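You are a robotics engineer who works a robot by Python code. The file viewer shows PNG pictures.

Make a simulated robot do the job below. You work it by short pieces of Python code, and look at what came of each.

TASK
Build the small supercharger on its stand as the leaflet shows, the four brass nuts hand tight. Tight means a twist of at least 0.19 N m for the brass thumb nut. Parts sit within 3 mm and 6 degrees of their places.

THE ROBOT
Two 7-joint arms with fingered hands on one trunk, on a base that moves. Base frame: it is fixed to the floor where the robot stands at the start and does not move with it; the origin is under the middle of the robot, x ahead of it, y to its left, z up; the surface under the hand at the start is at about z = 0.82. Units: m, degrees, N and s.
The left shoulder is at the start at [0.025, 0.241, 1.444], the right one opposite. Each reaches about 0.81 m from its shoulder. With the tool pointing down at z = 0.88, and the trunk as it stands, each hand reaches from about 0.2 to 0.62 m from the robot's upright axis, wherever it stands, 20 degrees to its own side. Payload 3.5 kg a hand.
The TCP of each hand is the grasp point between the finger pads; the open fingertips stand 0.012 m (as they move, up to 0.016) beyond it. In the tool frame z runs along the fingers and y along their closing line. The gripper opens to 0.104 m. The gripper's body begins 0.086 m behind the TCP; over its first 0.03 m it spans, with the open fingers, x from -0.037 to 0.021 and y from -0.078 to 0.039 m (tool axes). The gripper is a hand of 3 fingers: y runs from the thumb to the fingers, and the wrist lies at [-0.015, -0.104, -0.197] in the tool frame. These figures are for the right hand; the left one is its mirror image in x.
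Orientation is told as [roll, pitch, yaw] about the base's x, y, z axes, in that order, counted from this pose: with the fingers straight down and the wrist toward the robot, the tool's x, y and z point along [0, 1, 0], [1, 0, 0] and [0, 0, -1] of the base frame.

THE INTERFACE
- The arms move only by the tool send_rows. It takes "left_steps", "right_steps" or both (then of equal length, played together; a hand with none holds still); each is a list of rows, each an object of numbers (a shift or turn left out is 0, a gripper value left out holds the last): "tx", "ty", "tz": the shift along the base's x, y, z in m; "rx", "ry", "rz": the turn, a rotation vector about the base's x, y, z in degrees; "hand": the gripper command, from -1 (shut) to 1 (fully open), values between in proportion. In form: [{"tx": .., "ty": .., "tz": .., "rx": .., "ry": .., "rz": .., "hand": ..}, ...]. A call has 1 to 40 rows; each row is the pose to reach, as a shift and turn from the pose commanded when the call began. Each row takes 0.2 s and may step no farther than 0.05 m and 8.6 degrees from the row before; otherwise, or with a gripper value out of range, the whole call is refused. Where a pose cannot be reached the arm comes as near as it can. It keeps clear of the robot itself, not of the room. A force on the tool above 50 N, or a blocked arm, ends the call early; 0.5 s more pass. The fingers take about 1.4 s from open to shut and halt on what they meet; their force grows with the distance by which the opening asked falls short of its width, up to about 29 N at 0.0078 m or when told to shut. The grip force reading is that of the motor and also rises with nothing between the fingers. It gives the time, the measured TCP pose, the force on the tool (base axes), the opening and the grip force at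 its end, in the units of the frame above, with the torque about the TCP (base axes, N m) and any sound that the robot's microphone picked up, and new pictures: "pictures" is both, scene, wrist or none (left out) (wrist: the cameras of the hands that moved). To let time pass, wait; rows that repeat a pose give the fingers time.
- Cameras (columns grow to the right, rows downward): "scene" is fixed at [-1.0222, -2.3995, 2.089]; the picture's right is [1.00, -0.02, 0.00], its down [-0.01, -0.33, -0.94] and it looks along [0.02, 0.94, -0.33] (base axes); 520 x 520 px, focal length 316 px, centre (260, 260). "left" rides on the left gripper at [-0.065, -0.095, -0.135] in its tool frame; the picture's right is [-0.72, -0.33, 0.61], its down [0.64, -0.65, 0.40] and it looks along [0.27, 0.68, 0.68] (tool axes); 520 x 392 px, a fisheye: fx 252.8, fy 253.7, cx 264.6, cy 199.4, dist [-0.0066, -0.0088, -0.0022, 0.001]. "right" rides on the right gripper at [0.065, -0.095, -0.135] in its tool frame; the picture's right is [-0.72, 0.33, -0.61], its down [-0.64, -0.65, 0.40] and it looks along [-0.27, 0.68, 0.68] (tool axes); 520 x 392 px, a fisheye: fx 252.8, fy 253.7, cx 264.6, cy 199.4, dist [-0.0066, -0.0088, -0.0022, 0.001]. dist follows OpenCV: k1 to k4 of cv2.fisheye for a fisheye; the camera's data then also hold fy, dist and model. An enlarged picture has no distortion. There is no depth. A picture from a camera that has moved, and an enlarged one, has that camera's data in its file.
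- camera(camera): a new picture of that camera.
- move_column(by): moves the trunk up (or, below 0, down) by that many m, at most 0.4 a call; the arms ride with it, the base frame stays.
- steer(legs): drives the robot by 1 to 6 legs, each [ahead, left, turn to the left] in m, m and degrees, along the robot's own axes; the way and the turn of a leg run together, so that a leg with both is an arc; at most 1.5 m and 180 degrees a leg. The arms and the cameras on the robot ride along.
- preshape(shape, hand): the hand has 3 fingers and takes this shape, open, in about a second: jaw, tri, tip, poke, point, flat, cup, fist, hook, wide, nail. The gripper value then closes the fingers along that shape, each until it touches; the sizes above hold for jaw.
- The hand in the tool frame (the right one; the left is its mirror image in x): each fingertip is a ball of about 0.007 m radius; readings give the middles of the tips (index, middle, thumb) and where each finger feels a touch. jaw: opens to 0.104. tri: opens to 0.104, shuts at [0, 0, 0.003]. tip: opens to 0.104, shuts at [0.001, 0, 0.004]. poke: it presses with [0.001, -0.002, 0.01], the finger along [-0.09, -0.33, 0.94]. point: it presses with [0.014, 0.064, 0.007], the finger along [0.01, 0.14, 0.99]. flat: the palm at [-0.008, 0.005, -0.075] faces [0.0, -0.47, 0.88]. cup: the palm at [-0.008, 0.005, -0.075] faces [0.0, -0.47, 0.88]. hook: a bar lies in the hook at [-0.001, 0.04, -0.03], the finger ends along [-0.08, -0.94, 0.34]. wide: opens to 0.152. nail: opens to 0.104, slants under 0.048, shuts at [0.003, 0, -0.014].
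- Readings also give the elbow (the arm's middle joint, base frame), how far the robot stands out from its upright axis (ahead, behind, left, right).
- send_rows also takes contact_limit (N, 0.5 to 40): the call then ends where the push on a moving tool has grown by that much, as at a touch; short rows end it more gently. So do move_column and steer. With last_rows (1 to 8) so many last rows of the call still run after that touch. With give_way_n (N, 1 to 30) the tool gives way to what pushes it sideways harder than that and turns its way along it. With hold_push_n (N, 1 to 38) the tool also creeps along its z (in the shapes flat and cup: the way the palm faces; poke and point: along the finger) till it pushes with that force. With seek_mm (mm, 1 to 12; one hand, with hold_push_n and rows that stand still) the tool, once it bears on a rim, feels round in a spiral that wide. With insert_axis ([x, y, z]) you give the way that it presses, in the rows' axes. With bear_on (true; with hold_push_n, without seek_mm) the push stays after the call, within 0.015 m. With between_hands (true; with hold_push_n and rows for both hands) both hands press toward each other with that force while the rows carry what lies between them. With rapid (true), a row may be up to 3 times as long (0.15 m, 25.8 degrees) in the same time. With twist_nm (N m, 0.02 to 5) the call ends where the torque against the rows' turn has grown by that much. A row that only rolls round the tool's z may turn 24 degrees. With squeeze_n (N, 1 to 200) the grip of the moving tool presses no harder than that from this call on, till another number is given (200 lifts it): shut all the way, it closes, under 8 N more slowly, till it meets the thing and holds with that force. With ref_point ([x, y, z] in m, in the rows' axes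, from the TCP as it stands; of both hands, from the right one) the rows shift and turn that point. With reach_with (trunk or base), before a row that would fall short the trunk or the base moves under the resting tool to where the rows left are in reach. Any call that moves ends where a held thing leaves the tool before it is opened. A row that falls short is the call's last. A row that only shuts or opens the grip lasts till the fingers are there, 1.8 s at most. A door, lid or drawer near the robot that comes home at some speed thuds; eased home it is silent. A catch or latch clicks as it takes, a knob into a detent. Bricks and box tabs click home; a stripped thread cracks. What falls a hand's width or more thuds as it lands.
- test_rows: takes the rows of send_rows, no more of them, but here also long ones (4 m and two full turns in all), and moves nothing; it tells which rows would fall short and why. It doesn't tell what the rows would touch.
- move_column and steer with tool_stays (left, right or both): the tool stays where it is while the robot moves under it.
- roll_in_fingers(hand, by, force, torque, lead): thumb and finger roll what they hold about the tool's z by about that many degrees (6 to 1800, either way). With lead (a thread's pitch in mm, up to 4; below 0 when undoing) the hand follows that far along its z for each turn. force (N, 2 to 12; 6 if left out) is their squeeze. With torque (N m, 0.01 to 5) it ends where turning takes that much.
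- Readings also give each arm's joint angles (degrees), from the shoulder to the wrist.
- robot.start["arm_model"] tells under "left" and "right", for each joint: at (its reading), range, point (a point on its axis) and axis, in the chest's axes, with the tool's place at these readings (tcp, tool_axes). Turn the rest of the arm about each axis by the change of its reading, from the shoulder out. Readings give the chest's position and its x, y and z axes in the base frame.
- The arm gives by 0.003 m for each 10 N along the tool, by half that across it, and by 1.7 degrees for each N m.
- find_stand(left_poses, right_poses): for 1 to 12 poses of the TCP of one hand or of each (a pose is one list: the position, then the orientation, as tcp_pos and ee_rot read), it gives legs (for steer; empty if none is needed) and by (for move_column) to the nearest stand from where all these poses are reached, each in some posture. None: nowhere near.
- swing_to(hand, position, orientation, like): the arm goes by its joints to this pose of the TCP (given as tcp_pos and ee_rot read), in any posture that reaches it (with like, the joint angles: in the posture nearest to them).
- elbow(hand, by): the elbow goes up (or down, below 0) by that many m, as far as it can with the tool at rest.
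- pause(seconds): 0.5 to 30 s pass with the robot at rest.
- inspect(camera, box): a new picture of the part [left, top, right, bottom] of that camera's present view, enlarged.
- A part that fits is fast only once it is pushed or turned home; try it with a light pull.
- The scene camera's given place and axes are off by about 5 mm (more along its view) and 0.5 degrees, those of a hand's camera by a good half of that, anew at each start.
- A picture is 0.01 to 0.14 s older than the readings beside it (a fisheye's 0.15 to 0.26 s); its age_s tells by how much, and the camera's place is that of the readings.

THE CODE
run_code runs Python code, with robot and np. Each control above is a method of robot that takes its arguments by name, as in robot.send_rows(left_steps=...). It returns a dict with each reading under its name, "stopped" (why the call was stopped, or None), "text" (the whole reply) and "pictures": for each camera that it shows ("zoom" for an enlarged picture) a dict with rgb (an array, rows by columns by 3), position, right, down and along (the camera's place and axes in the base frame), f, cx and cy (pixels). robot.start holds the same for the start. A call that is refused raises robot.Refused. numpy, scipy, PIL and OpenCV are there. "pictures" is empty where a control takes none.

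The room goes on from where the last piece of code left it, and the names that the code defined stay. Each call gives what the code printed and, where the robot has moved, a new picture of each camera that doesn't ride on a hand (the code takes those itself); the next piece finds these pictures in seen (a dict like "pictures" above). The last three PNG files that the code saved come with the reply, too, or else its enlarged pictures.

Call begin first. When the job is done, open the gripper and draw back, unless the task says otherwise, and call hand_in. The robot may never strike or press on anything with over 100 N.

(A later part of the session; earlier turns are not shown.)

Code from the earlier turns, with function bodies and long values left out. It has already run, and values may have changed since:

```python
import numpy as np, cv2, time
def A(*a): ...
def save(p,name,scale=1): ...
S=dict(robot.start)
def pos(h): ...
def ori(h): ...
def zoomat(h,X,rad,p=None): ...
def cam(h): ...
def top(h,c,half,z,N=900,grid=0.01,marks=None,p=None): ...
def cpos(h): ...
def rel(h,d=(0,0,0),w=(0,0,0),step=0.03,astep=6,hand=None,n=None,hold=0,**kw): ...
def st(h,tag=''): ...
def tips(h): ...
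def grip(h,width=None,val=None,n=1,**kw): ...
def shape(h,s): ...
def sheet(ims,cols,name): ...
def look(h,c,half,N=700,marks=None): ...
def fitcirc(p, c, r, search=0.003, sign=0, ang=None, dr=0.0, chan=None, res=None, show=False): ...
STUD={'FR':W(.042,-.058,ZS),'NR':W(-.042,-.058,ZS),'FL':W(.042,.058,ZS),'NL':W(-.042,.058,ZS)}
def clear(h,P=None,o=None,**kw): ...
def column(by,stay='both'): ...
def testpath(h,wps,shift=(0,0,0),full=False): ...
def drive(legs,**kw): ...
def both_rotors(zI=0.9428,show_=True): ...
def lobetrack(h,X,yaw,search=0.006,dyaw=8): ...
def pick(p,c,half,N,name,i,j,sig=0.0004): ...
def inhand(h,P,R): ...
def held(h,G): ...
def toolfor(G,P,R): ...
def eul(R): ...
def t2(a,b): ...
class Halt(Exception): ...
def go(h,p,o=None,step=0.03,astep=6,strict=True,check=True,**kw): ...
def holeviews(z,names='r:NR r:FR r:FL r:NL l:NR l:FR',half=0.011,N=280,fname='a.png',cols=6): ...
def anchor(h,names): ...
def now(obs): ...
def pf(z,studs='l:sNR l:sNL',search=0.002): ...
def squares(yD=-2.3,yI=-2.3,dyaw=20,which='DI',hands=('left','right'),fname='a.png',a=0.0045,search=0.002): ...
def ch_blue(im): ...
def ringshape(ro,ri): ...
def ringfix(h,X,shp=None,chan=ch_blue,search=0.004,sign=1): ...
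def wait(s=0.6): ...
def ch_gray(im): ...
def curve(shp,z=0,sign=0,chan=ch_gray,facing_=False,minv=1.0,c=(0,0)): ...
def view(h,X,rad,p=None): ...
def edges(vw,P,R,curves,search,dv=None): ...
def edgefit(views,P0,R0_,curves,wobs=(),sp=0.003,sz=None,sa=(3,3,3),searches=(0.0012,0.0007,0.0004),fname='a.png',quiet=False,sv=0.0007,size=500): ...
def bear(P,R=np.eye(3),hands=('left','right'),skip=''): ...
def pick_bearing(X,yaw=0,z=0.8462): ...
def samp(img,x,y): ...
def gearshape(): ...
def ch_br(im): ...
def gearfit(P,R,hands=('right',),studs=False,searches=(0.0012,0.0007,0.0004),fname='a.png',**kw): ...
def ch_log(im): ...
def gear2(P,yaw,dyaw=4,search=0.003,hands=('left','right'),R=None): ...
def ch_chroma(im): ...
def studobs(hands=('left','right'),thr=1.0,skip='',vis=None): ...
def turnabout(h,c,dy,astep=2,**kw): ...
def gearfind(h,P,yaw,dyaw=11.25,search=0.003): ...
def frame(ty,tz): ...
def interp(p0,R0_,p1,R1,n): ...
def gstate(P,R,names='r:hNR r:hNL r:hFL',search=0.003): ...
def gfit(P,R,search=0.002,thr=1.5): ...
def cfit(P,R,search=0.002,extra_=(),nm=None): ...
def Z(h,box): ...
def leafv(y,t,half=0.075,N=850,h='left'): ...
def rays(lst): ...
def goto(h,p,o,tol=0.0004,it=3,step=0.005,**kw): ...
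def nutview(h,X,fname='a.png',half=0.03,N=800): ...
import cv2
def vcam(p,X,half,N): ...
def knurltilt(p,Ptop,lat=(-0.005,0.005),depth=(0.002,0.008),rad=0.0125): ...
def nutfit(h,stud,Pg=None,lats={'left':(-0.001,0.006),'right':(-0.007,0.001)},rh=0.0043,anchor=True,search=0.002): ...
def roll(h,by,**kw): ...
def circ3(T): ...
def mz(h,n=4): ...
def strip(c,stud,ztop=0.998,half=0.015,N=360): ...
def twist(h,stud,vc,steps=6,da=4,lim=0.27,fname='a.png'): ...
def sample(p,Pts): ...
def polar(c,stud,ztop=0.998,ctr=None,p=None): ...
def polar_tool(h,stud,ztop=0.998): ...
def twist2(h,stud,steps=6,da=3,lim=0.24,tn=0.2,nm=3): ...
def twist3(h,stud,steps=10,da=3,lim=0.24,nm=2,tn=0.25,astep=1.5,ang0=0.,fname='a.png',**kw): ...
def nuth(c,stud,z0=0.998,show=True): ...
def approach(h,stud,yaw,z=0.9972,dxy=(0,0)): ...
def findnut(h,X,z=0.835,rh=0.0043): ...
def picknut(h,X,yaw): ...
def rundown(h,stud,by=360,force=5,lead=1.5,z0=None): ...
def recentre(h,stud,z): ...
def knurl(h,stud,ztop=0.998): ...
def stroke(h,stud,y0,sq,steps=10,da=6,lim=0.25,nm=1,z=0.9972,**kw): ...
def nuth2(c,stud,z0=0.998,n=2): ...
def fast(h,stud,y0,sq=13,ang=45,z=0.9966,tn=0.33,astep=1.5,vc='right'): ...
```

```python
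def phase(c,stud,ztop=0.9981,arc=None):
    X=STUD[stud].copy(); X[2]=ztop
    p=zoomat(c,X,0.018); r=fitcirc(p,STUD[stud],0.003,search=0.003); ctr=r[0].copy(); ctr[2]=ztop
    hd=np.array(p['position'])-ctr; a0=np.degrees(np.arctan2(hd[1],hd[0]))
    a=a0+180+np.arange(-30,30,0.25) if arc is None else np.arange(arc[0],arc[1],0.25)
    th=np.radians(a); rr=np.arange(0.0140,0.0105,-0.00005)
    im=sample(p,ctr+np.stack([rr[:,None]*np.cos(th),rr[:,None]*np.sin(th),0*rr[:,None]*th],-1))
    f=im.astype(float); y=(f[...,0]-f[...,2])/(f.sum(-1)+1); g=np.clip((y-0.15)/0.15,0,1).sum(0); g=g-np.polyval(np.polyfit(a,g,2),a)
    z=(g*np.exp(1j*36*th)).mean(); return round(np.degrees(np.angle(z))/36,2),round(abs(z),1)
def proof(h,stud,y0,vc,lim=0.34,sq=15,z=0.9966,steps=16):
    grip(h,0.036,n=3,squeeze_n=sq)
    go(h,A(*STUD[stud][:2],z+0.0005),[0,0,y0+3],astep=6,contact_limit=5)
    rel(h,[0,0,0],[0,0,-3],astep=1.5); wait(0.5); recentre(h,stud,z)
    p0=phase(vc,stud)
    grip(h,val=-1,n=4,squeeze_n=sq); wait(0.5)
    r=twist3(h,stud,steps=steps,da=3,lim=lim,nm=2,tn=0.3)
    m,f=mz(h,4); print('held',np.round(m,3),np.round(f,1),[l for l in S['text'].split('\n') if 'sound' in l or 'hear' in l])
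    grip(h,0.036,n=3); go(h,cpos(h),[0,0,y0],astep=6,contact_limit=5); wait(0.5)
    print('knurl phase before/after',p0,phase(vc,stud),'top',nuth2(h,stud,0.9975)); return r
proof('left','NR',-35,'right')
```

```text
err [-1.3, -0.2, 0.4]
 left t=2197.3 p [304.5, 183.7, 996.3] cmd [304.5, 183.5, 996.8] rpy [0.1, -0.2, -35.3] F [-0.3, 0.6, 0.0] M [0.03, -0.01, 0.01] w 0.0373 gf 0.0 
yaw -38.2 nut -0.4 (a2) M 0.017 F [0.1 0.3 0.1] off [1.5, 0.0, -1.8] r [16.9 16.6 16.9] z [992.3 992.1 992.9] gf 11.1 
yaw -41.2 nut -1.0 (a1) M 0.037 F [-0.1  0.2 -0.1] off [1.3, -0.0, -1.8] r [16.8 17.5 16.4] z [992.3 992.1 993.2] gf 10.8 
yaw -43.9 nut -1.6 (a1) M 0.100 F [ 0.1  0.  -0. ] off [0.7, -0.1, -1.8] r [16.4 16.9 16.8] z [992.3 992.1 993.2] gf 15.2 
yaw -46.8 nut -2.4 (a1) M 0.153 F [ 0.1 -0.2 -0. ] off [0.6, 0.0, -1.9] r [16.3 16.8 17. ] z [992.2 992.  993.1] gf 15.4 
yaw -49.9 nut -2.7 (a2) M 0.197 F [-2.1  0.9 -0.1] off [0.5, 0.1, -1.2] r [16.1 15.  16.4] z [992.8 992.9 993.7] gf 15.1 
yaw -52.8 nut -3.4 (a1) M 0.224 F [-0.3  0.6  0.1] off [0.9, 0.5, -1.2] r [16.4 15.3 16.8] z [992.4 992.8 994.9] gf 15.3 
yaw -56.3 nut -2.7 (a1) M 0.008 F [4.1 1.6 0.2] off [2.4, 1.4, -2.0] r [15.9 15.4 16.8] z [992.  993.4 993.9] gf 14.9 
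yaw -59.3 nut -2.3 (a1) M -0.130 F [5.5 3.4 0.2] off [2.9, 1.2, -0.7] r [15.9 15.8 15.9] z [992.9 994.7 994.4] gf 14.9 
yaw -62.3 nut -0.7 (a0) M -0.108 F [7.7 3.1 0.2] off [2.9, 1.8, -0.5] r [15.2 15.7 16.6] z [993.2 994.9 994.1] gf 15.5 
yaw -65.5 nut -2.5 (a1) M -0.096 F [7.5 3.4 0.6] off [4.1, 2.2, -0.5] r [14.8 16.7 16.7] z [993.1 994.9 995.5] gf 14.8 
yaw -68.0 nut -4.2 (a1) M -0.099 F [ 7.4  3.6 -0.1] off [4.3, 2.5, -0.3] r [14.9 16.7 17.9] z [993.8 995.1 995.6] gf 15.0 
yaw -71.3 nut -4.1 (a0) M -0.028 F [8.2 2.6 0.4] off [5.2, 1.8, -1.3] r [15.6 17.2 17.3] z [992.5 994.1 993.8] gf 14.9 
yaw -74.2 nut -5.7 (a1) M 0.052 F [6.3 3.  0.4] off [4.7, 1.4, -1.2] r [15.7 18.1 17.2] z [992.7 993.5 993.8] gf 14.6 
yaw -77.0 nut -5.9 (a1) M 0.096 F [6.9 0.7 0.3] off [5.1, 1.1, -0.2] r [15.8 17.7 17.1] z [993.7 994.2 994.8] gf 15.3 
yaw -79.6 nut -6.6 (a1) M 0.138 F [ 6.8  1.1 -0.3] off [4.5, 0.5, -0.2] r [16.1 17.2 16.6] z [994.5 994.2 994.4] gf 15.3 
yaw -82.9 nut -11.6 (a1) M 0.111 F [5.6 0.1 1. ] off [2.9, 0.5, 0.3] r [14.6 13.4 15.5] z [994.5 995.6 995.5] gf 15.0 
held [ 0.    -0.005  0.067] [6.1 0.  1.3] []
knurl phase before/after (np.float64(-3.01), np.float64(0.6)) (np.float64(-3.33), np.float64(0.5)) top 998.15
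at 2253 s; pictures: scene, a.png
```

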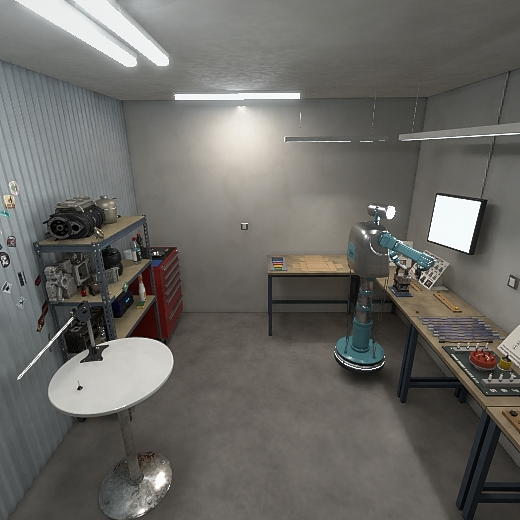

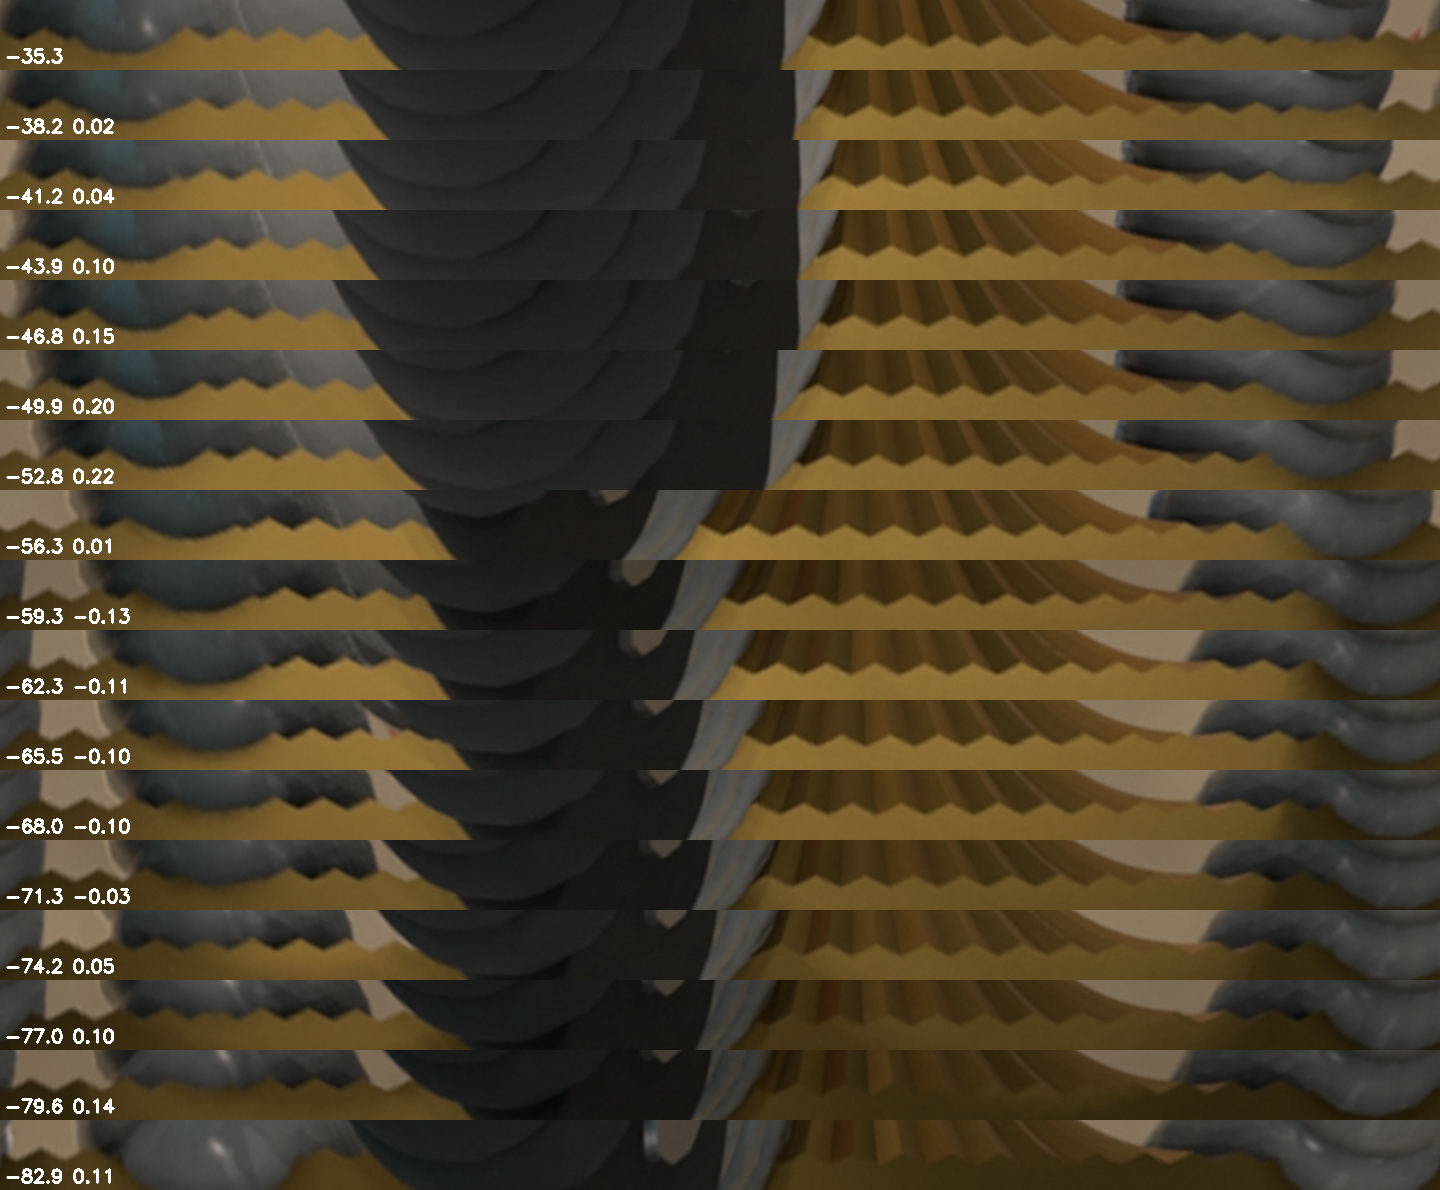

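```python
print(phase('right','NR'),phase('left','NR',arc=(-35+55,-35+85)))
for k in range(3):
    Mn,stp=fast('left','NR',-35,sq=17,ang=55,astep=5,z=0.9968,tn=0.33)
    if Mn>0.28: break
print([l for l in S['text'].split('\n') if not l.startswith(('left_','right_'))])
grip('left',0.036,n=3); wait(0.5); st('left'); go('left',cpos('left'),[0,0,-35],astep=6,contact_limit=5); wait(0.5)
print(nuth2('left','NR',0.9975),nuth2('right','NR',0.9975),phase('right','NR'),phase('left','NR',arc=(-35+55,-35+85)))
sheet([look(c,STUD['NR']+A(0,0,-0.004),0.025,600)[1] for c in ('left','right')],2,'a.png')
```

```text
(np.float64(-3.0), np.float64(0.7)) (np.float64(4.69), np.float64(1.4))
h before (998.15, 998.25) | yaw -67.2 M0 0.33 M 0.154 F [ 3.3  1.7 -0.1] r [15.7 16.7 16.1] z [991.6 992.9 993.9] stopped in row 7 (left hand): the torque grew by the amount asked; the commanded pose is n
h before (998.17, 998.25) | yaw -85.3 M0 0.27 M 0.296 F [-2.7 -0.4  0.4] r [16.7 15.7 15.9] z [992.1 991.8 993.4] stopped in row 11 (left hand): the torque grew by the amount asked; the commanded pose is 
['time: 2288.4', 'trunk travel left (down, up): [-0.497, 0.257]', 'robot x, y, heading: [-0.0042, 0.1664, 0.7]', 'stands out: [0.427, 0.24, 0.444, 0.539]', 'chest position: [0.0068, 0.1679, 1.4023]', 'chest axes: [[0.9997, 0.0123, -0.0231], [-0.0123, 0.9999, 0.0], [0.0231, 0.0002, 0.9997]]']
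 left t=2291.2 p [302.6, 182.6, 996.9] cmd [301.1, 184.1, 995.4] rpy [-0.3, 0.0, -85.9] F [-0.4, 0.9, 1.1] M [-0.02, 0.02, 0.01] w 0.0368 gf 0.0 
998.2 998.25 (np.float64(-3.2), np.float64(0.6)) (np.float64(4.75), np.float64(1.4))
at 2298 s; pictures: scene, a.png
```

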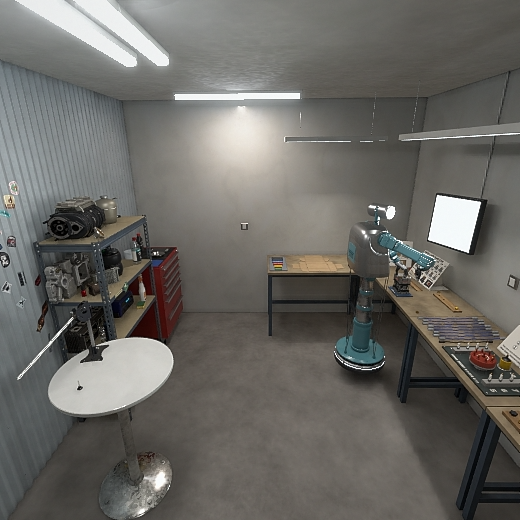

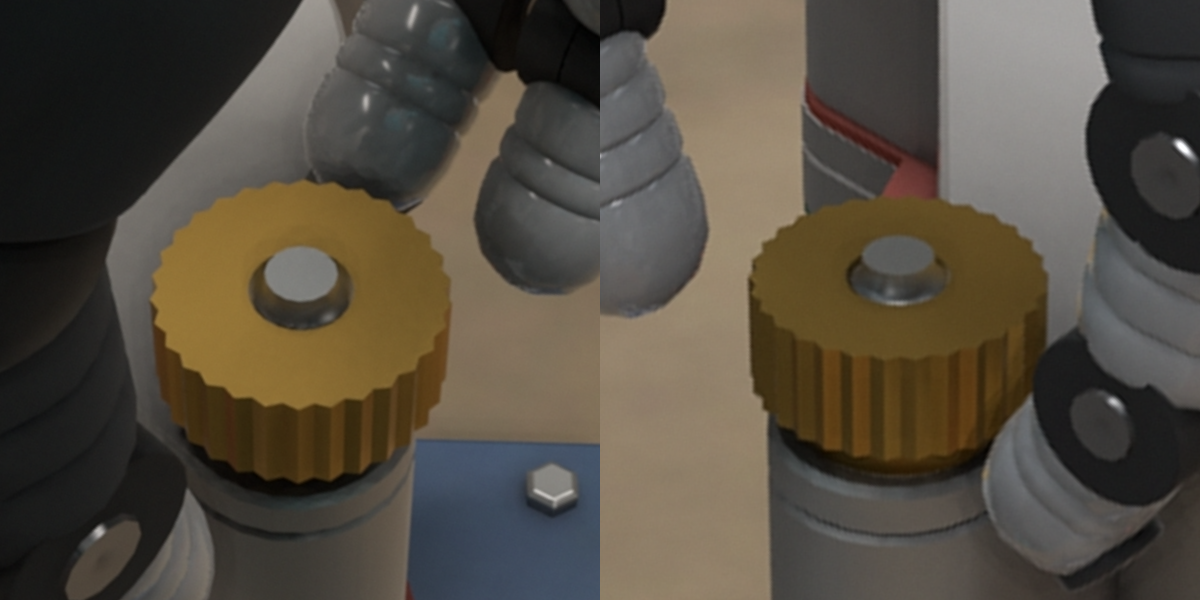

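```python
rel('left',[0,0,0.03],step=0.006,contact_limit=5); rel('left',[0,0,0.05],step=0.02)
go('left',(0.33,0.33,1.08),[0,0,-25]); go('left',(0.44,0.56,1.05),[0,0,0]); st('left')
shape('left','tip'); grip('left',0.038,squeeze_n=5)
go('right',(0.42,0.05,1.09),[0,0,80]); st('right')
drive([[0,0.20,0]],tool_stays='both'); print(S['stopped'],S['robot x, y, heading']); st('left'); st('right')
column(-0.11)
print(testpath('left',[((0.55,0.79,0.98),[0,0,20]),((0.585,0.82,0.83),[0,0,20])]))
go('left',(0.53,0.78,0.96),[0,0,20]); wait(0.6); st('left')
p1,i1=top('left',A(0.585,0.82),0.06,0.835,800); sheet([i1,cv2.resize(cam('left')['rgb'],(1060,800))],2,'a.png')
```

```text
(cmd reset left, off by [ -0.5   1.6 -10.2])
 left t=2307.1 p [442.2, 557.2, 1050.2] cmd [440.7, 559.1, 1050.1] rpy [0.2, -0.3, 0.3] F [1.0, 0.1, -0.1] M [0.0, -0.02, 0.03] w 0.0366 gf 0.1 
 right t=2311.5 p [419.8, 50.2, 1091.9] cmd [420.0, 50.1, 1090.5] rpy [0.1, 0.1, 80.1] F [0.3, -0.6, 0.4] M [0.01, -0.01, 0.02] w 0.0001 gf 4.1 
base [-0.0055, 0.3668, 1.1] None
None [-0.0055, 0.3668, 1.1]
 left t=2316.5 p [440.7, 559.8, 1049.7] cmd [440.7, 559.8, 1049.7] rpy [0.2, -0.3, 0.3] F [-0.5, -0.3, -0.1] M [0.01, 0.01, -0.01] w 0.0381 gf 0.0 
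 right t=2316.5 p [419.4, 52.7, 1090.9] cmd [419.4, 52.7, 1090.9] rpy [0.1, 0.1, 80.2] F [0.1, 0.2, -0.6] M [-0.02, 0.01, 0.01] w 0.0001 gf 3.7 
chest [0.0209, 0.3692, 1.2956]
every row is in reach
 left t=2322.4 p [529.9, 781.3, 957.8] cmd [530.1, 780.9, 958.8] rpy [0.3, 0.0, 20.0] F [0.4, -0.3, 0.8] M [0.0, -0.02, 0.02] w 0.0381 gf 0.1
at 2323 s; pictures: scene
```

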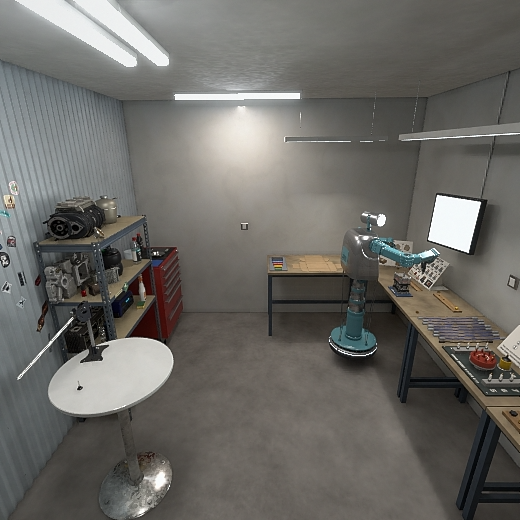

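```python
p1,i1=top('left',A(0.585,0.82),0.06,0.835,700); sheet([i1],1,'a.png'); save(cv2.resize(cam('left')['rgb'],(1040,784)),'b.png')
```

```text
at 2326 s; pictures: a.png, b.png
```

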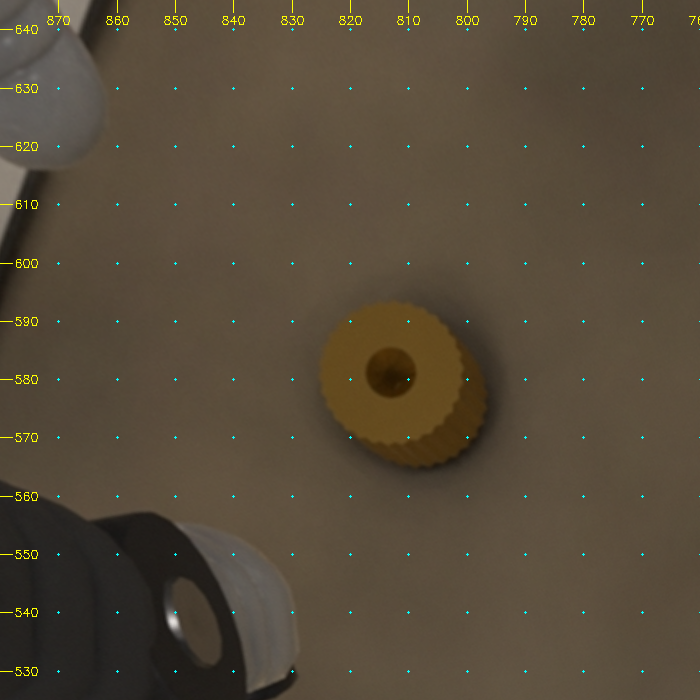

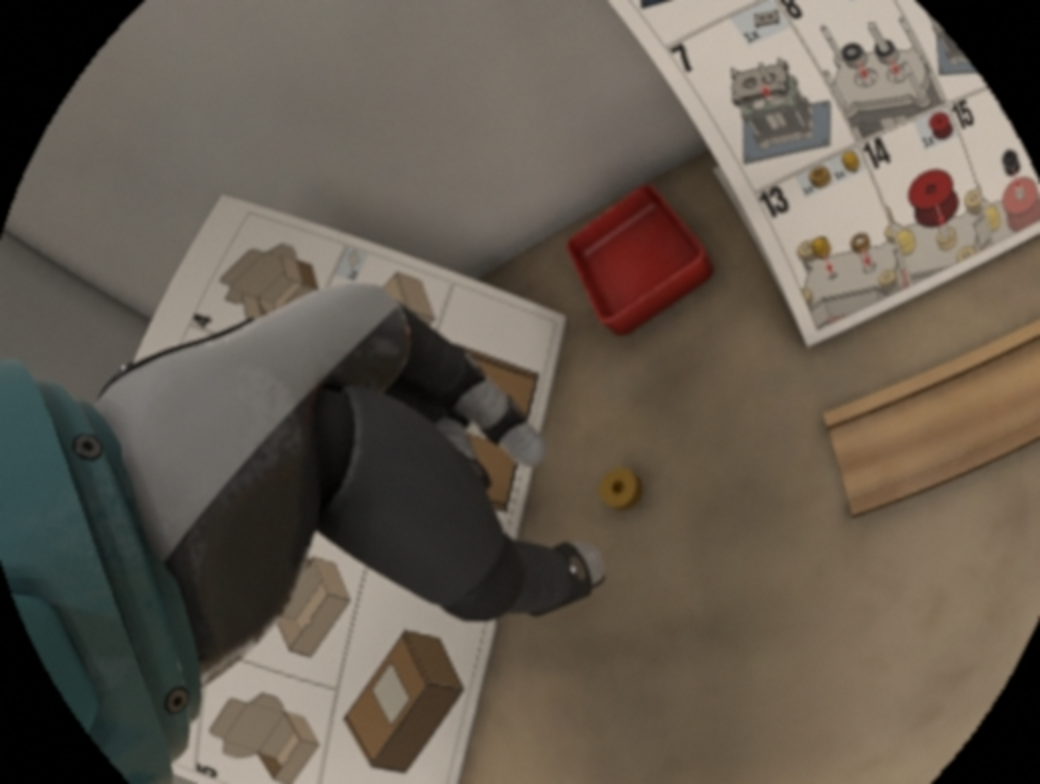

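```python
go('left',(0.575,0.808,0.90),[0,0,15]); wait(0.6)
picknut('left',A(0.581,0.813),15)
```

```text
nut [581.5, 813.3, 835.0] 1.7
nut [581.7, 814.0, 835.0] 1.6
tcp [580.9, 813.5, 857.3]
 left t=2337.2 p [581.3, 815.2, 834.2] cmd [581.7, 814.3, 835.1] rpy [-0.3, -0.2, 15.0] F [0.0, 0.1, 1.0] M [-0.01, -0.04, -0.02] w 0.0381 gf 0.1 
 left t=2339.9 p [581.3, 815.2, 834.1] cmd [581.7, 814.3, 835.1] rpy [-0.3, -0.2, 15.0] F [0.7, -0.4, 0.1] M [-0.01, 0.01, -0.01] w 0.0184 gf 2.9 
   tips [[0.0, 15.8, 3.7], [8.6, -3.0, -55.9], [-0.4, -18.6, 2.2]]
[[ 0.0001  0.0115  0.0044]
 [-0.0008 -0.0127  0.0028]]
 left t=2342.6 p [582.2, 814.4, 859.1] cmd [581.7, 814.4, 859.0] rpy [-0.3, -0.2, 15.0] F [-0.4, -0.1, -1.1] M [0.03, 0.01, 0.0] w 0.0197 gf 4.4 
   tips [[0.0, 15.8, 3.7], [7.6, -3.3, -54.3], [-0.2, -17.8, 3.0]]
at 2343 s; pictures: scene, a.png
```

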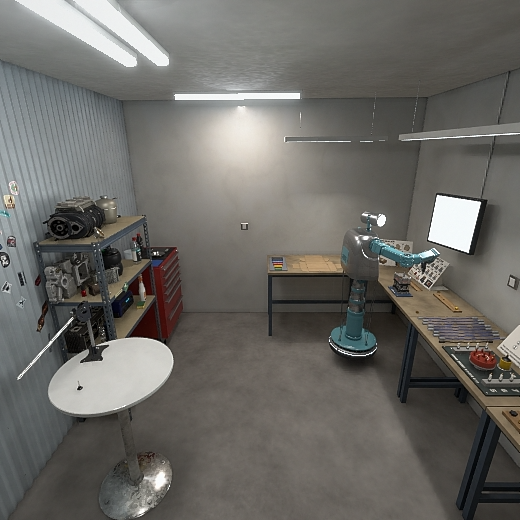

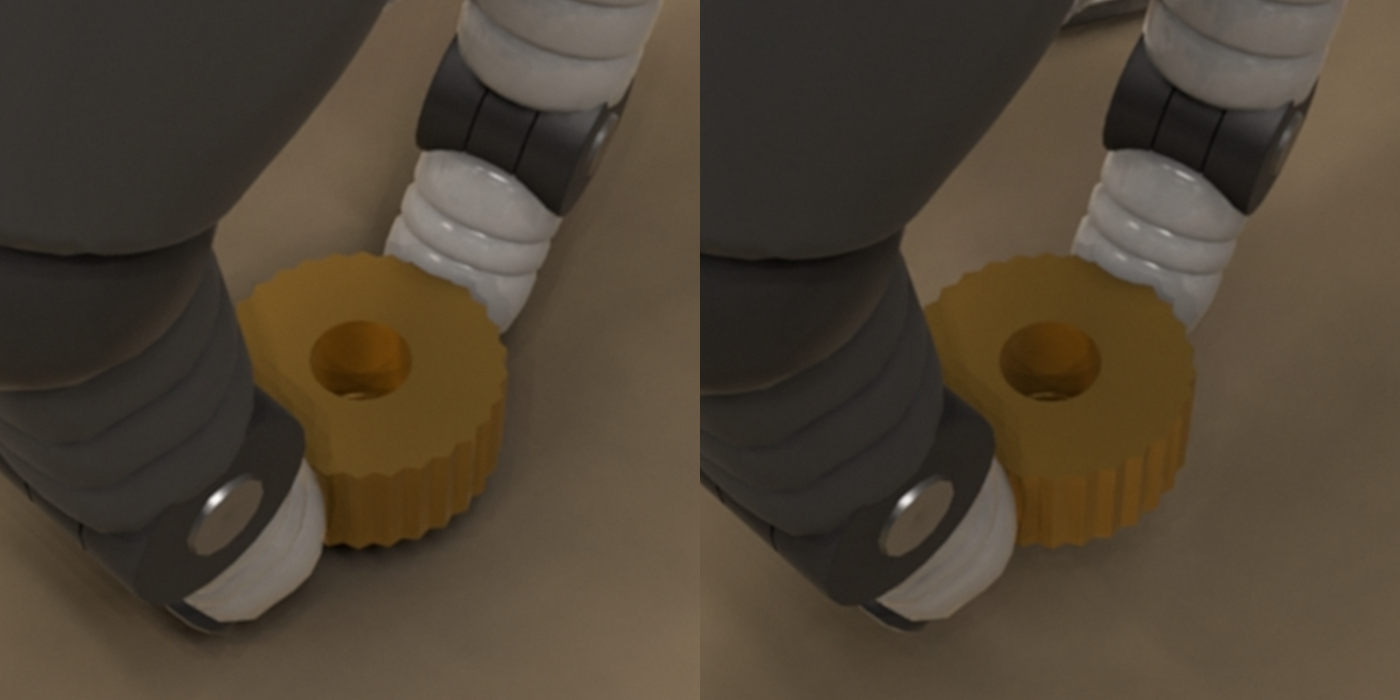

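```python
go('left',(0.56,0.79,0.96),[0,0,15],step=0.02); go('left',(0.42,0.55,1.06),[0,0,10],step=0.025); st('left')
column(0.11)
drive([[0.0,-0.20,0]],tool_stays='both'); st('left'); st('right'); tips('left')
X=A(*STUD['NL'][:2],0.996)
for y in (20,45,70,90):
    print(y,testpath('left',[(X+A(0,0,0.06),[0,0,20]),(X,[0,0,20]),(X,[0,0,y])]),clear('left',X,[0,0,y]))
print(testpath('right',[((0.46,0.14,1.09),[0,0,100]),((0.50,0.22,1.05),[0,0,120])]))
```

```text
left t=2350.0 p [421.4, 549.9, 1058.7] cmd [420.2, 550.0, 1059.8] rpy [0.1, -0.3, 9.9] F [-1.0, -1.5, -0.5] M [0.02, 0.01, 0.0] w 0.0183 gf 1.7 
   > left_touch: [[0.0009, 0.0118, 0.0041], -, [-0.0018, -0.0122, 0.003]]
chest [0.004, 0.3682, 1.4044]
base [-0.0021, 0.1696, 0.9] None
   > left_touch: [[0.0003, 0.0114, 0.0044], -, [-0.0008, -0.0114, 0.0028]]
 left t=2357.9 p [422.2, 549.1, 1058.3] cmd [422.2, 549.1, 1058.3] rpy [0.0, -0.3, 10.0] F [-0.8, -0.8, -0.8] M [0.01, -0.02, 0.0] w 0.0163 gf 2.4 
 right t=2357.9 p [420.3, 52.9, 1090.4] cmd [420.3, 52.9, 1090.4] rpy [0.2, 0.2, 80.2] F [-0.8, 0.3, 0.1] M [-0.01, -0.01, -0.02] w 0.0001 gf 3.7 
   tips [[0.1, 16.3, 5.1], [7.4, -3.3, -54.9], [-0.2, -17.5, 2.8]]
20 every row is in reach [(0, 'fing', 'NL'), (6, 'thumb', 'NL'), (44, 'fing', 'FL')]
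45 every row is in reach [(0, 'fing', 'NL'), (6, 'thumb', 'NL'), (52, 'fing', 'FL')]
70 every row is in reach [(0, 'fing', 'NL'), (6, 'thumb', 'NL'), (53, 'thumb', 'shaft')]
90 left hand would fall short: row 3 (row 3: joint 6, 7 at its end (1 is at the shoulder); short by 0.002 m and 15.0 degrees; the last pose is in reach with the trunk moved by -0.05 m; with reach_with the robot looks for a place from which the rows are in reach) [(0, 'fing', 'NL'), (6, 'thumb', 'NL'), (47, 'thumb', 'shaft')]
right hand would fall short: row 2 (row 2: the arm is stretched; short by 0.011 m and 2.0 degrees; the last pose is in reach with the trunk moved by -0.05 m; with reach_with the robot looks for a place from which the rows are in reach)
at 2359 s; pictures: scene
```

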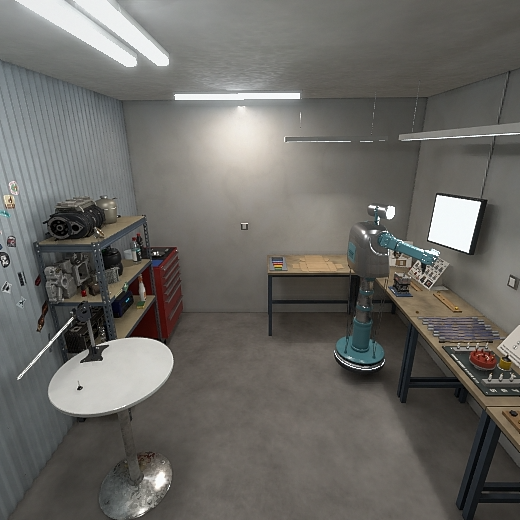

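```python
grip('left',0.0145,n=2,squeeze_n=5); st('left')
go('right',(0.47,0.13,1.08),[0,0,100]); go('right',(0.49,0.17,1.05),[0,0,100]); st('right')
X=STUD['NL']+A(0,0,0.028)
go('left',X+A(0.02,0.08,0.035),[0,0,25],step=0.02); go('left',X+A(0,0,0.02),[0,0,30],step=0.015); go('left',X,[0,0,30],step=0.008); wait(0.6); st('left'); tips('left')
LN={'left':(-0.001,0.006),'right':(-0.004,0.004)}
P,ax=nutfit('left','NL',Pg=pos('left')+A(0,0,0.0005),search=0.004,lats=LN)
nutview('left',STUD['NL']+A(0,0,0.012),'b.png',half=0.04)
```

```text
left t=2361.2 p [422.2, 549.1, 1058.3] cmd [422.2, 549.1, 1058.3] rpy [0.0, -0.3, 10.0] F [0.1, 0.8, -0.3] M [0.0, -0.02, 0.01] w 0.0175 gf 5.1 
 right t=2363.8 p [491.0, 169.1, 1051.6] cmd [490.3, 169.7, 1050.5] rpy [0.0, -0.1, 100.0] F [-0.5, 0.1, -0.1] M [0.03, 0.0, -0.03] w 0.0001 gf 4.1 
 left t=2370.0 p [309.0, 300.0, 1028.7] cmd [309.2, 299.7, 1028.4] rpy [0.2, 0.4, 29.7] F [0.1, -0.6, 0.0] M [0.01, 0.0, -0.01] w 0.0185 gf 5.5 
   tips [[0.1, 15.5, 3.7], [9.4, -3.2, -55.2], [-0.2, -17.9, 3.0]]
top [309.6, 297.6, 1029.3] off [0.3, -1.9, 29.0] [0.06, 0.06] viewcorr {'left': [0.0, 0.8, 0.4], 'right': [0.0, 0.5, 0.6]} axis deg [ 6.2 -3.9] bottom off [-1.4, -0.8, 13.2]
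at 2373 s; pictures: scene, a.png, b.png
```

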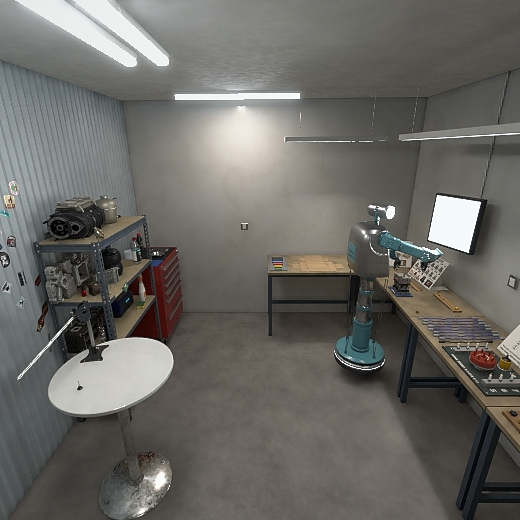

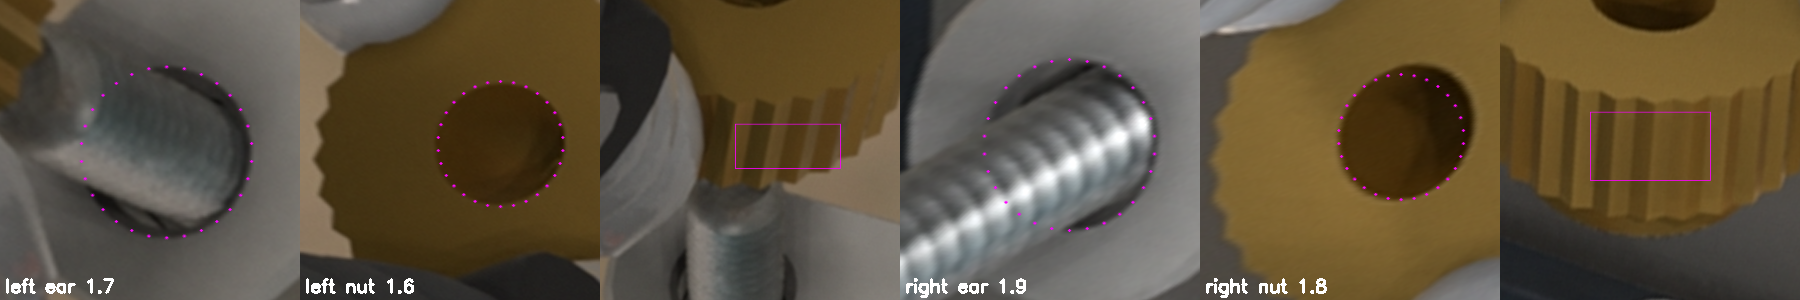

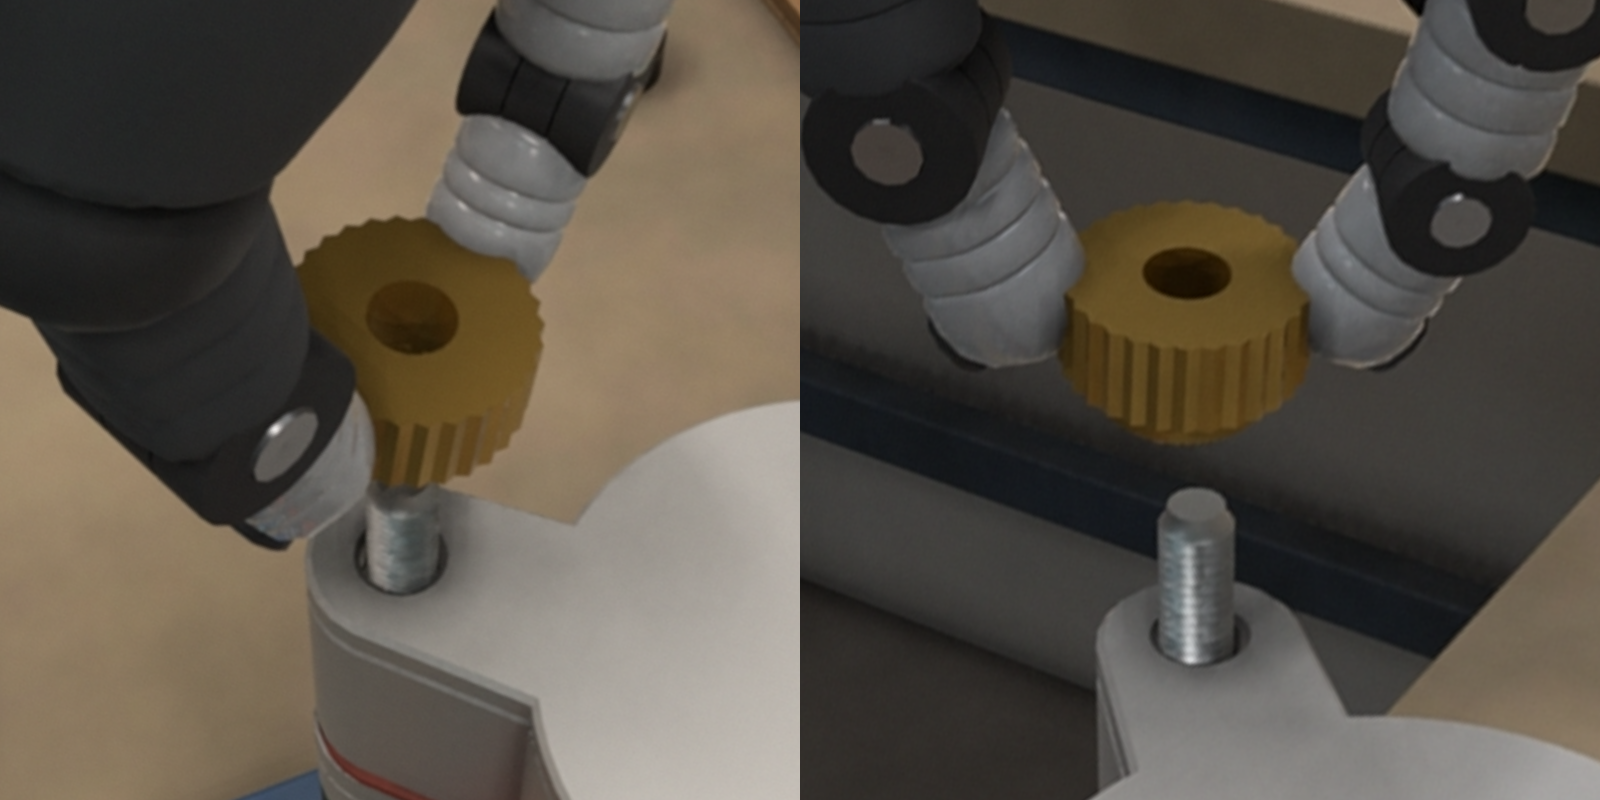

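```python
rel('left',[0.0012,0.0009,-0.011],step=0.003); wait(0.6); st('left')
P,ax=nutfit('left','NL',Pg=pos('left')+A(0.0005,-0.002,0.0005),search=0.003,lats=LN)
nutview('left',STUD['NL']+A(0,0,0.005),'b.png',half=0.03)
```

```text
left t=2376.6 p [309.5, 300.0, 1017.4] cmd [310.2, 300.5, 1017.4] rpy [0.2, 0.4, 29.7] F [-0.4, -0.4, -0.7] M [0.02, 0.01, 0.04] w 0.0184 gf 4.7 
top [310.4, 298.0, 1016.8] off [1.2, -1.5, 16.5] [0.06, 0.06] viewcorr {'left': [0.3, 0.1, 0.2], 'right': [0.1, 0.4, 0.5]} axis deg [ 4.9 -4. ] bottom off [-0.2, -0.3, 0.6]
at 2379 s; pictures: scene, a.png, b.png
```

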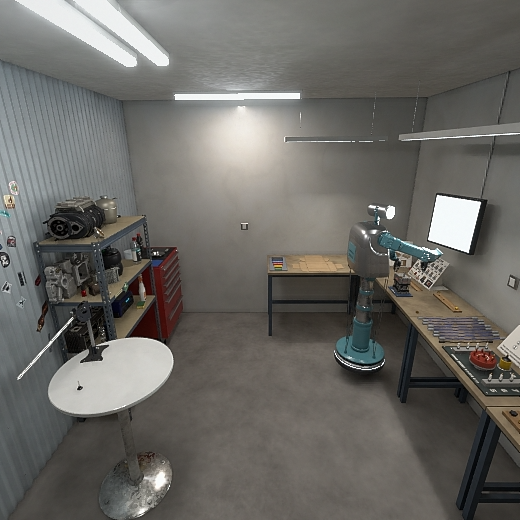

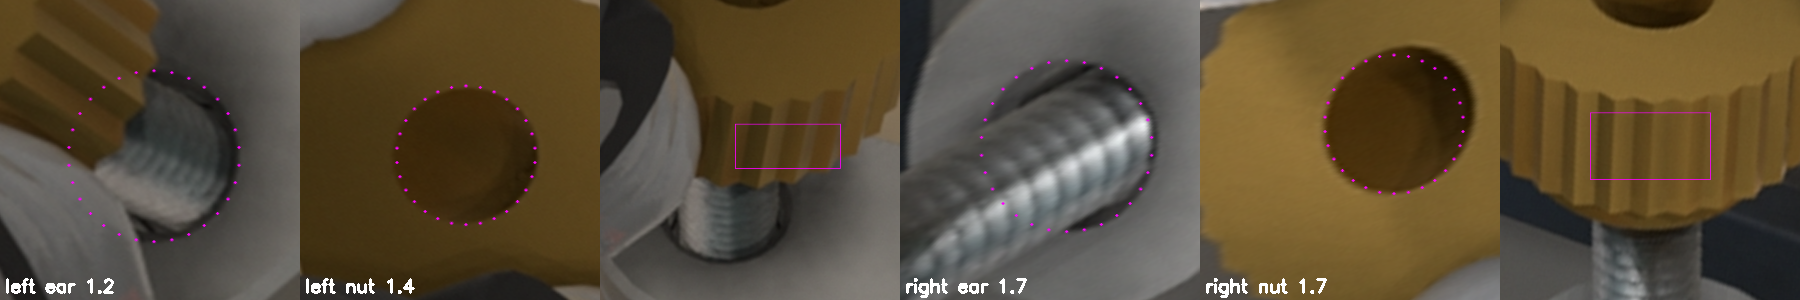

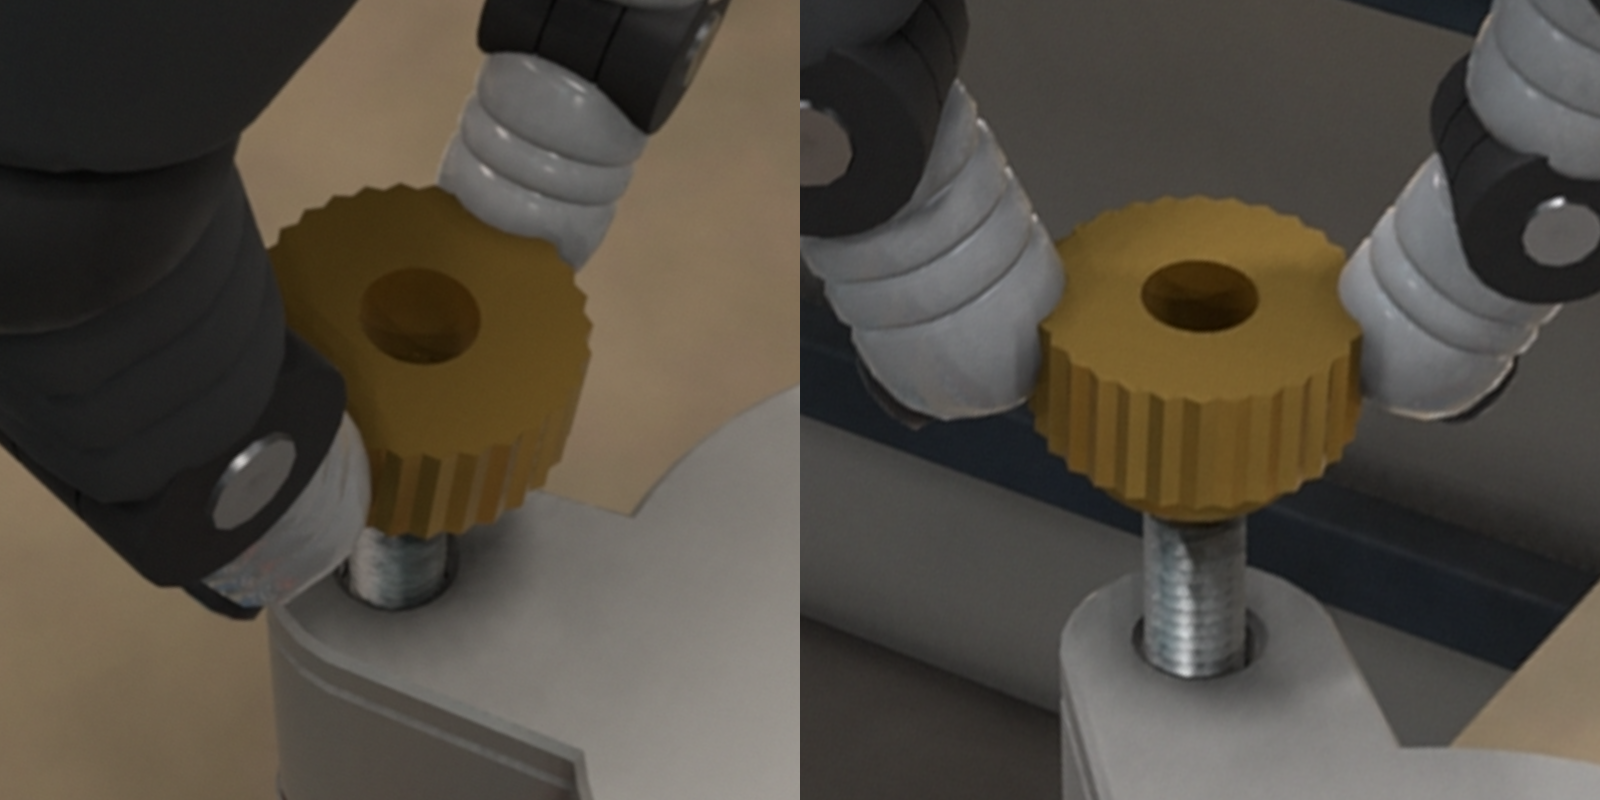

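```python
rel('left',[0,0.0002,-0.005],step=0.001,contact_limit=2.5); st('left')
if not S['stopped']:
    rel('left',[-0.0008,0.0010,-0.005],step=0.0008,contact_limit=2.5); st('left')
wait(0.6); st('left'); print(S['left_mean force'])
P,ax=nutfit('left','NL',Pg=A(*STUD['NL'][:2],pos('left')[2]),search=0.003,anchor=False,lats=LN)
nutview('left',STUD['NL']+A(0,0,0.0),'b.png',half=0.03)
```

```text
left t=2382.9 p [308.9, 299.9, 1012.1] cmd [310.2, 300.7, 1012.4] rpy [0.2, 0.4, 29.7] F [0.4, 0.1, -0.8] M [0.01, 0.0, -0.01] w 0.0184 gf 4.6 
 left t=2384.8 p [309.6, 301.2, 1006.8] cmd [309.4, 301.7, 1007.4] rpy [0.2, 0.4, 29.7] F [-0.4, -0.7, -1.9] M [0.01, 0.02, 0.0] w 0.0184 gf 4.9 
 left t=2385.5 p [309.5, 301.2, 1006.8] cmd [309.4, 301.7, 1007.4] rpy [0.2, 0.4, 29.7] F [0.3, 0.1, -0.6] M [-0.01, -0.01, -0.02] w 0.0184 gf 4.9 
[0.38, -0.44, -0.44]
top [310.0, 299.1, 1006.9] off [0.7, -0.4, 6.6] [0.25, 0.25] viewcorr {'left': [0.0, 0.0, 0.0], 'right': [0.0, 0.0, 0.0]} axis deg [ 5.1 -4. ] bottom off [-0.8, 0.7, -9.3]
at 2388 s; pictures: scene, a.png, b.png
```

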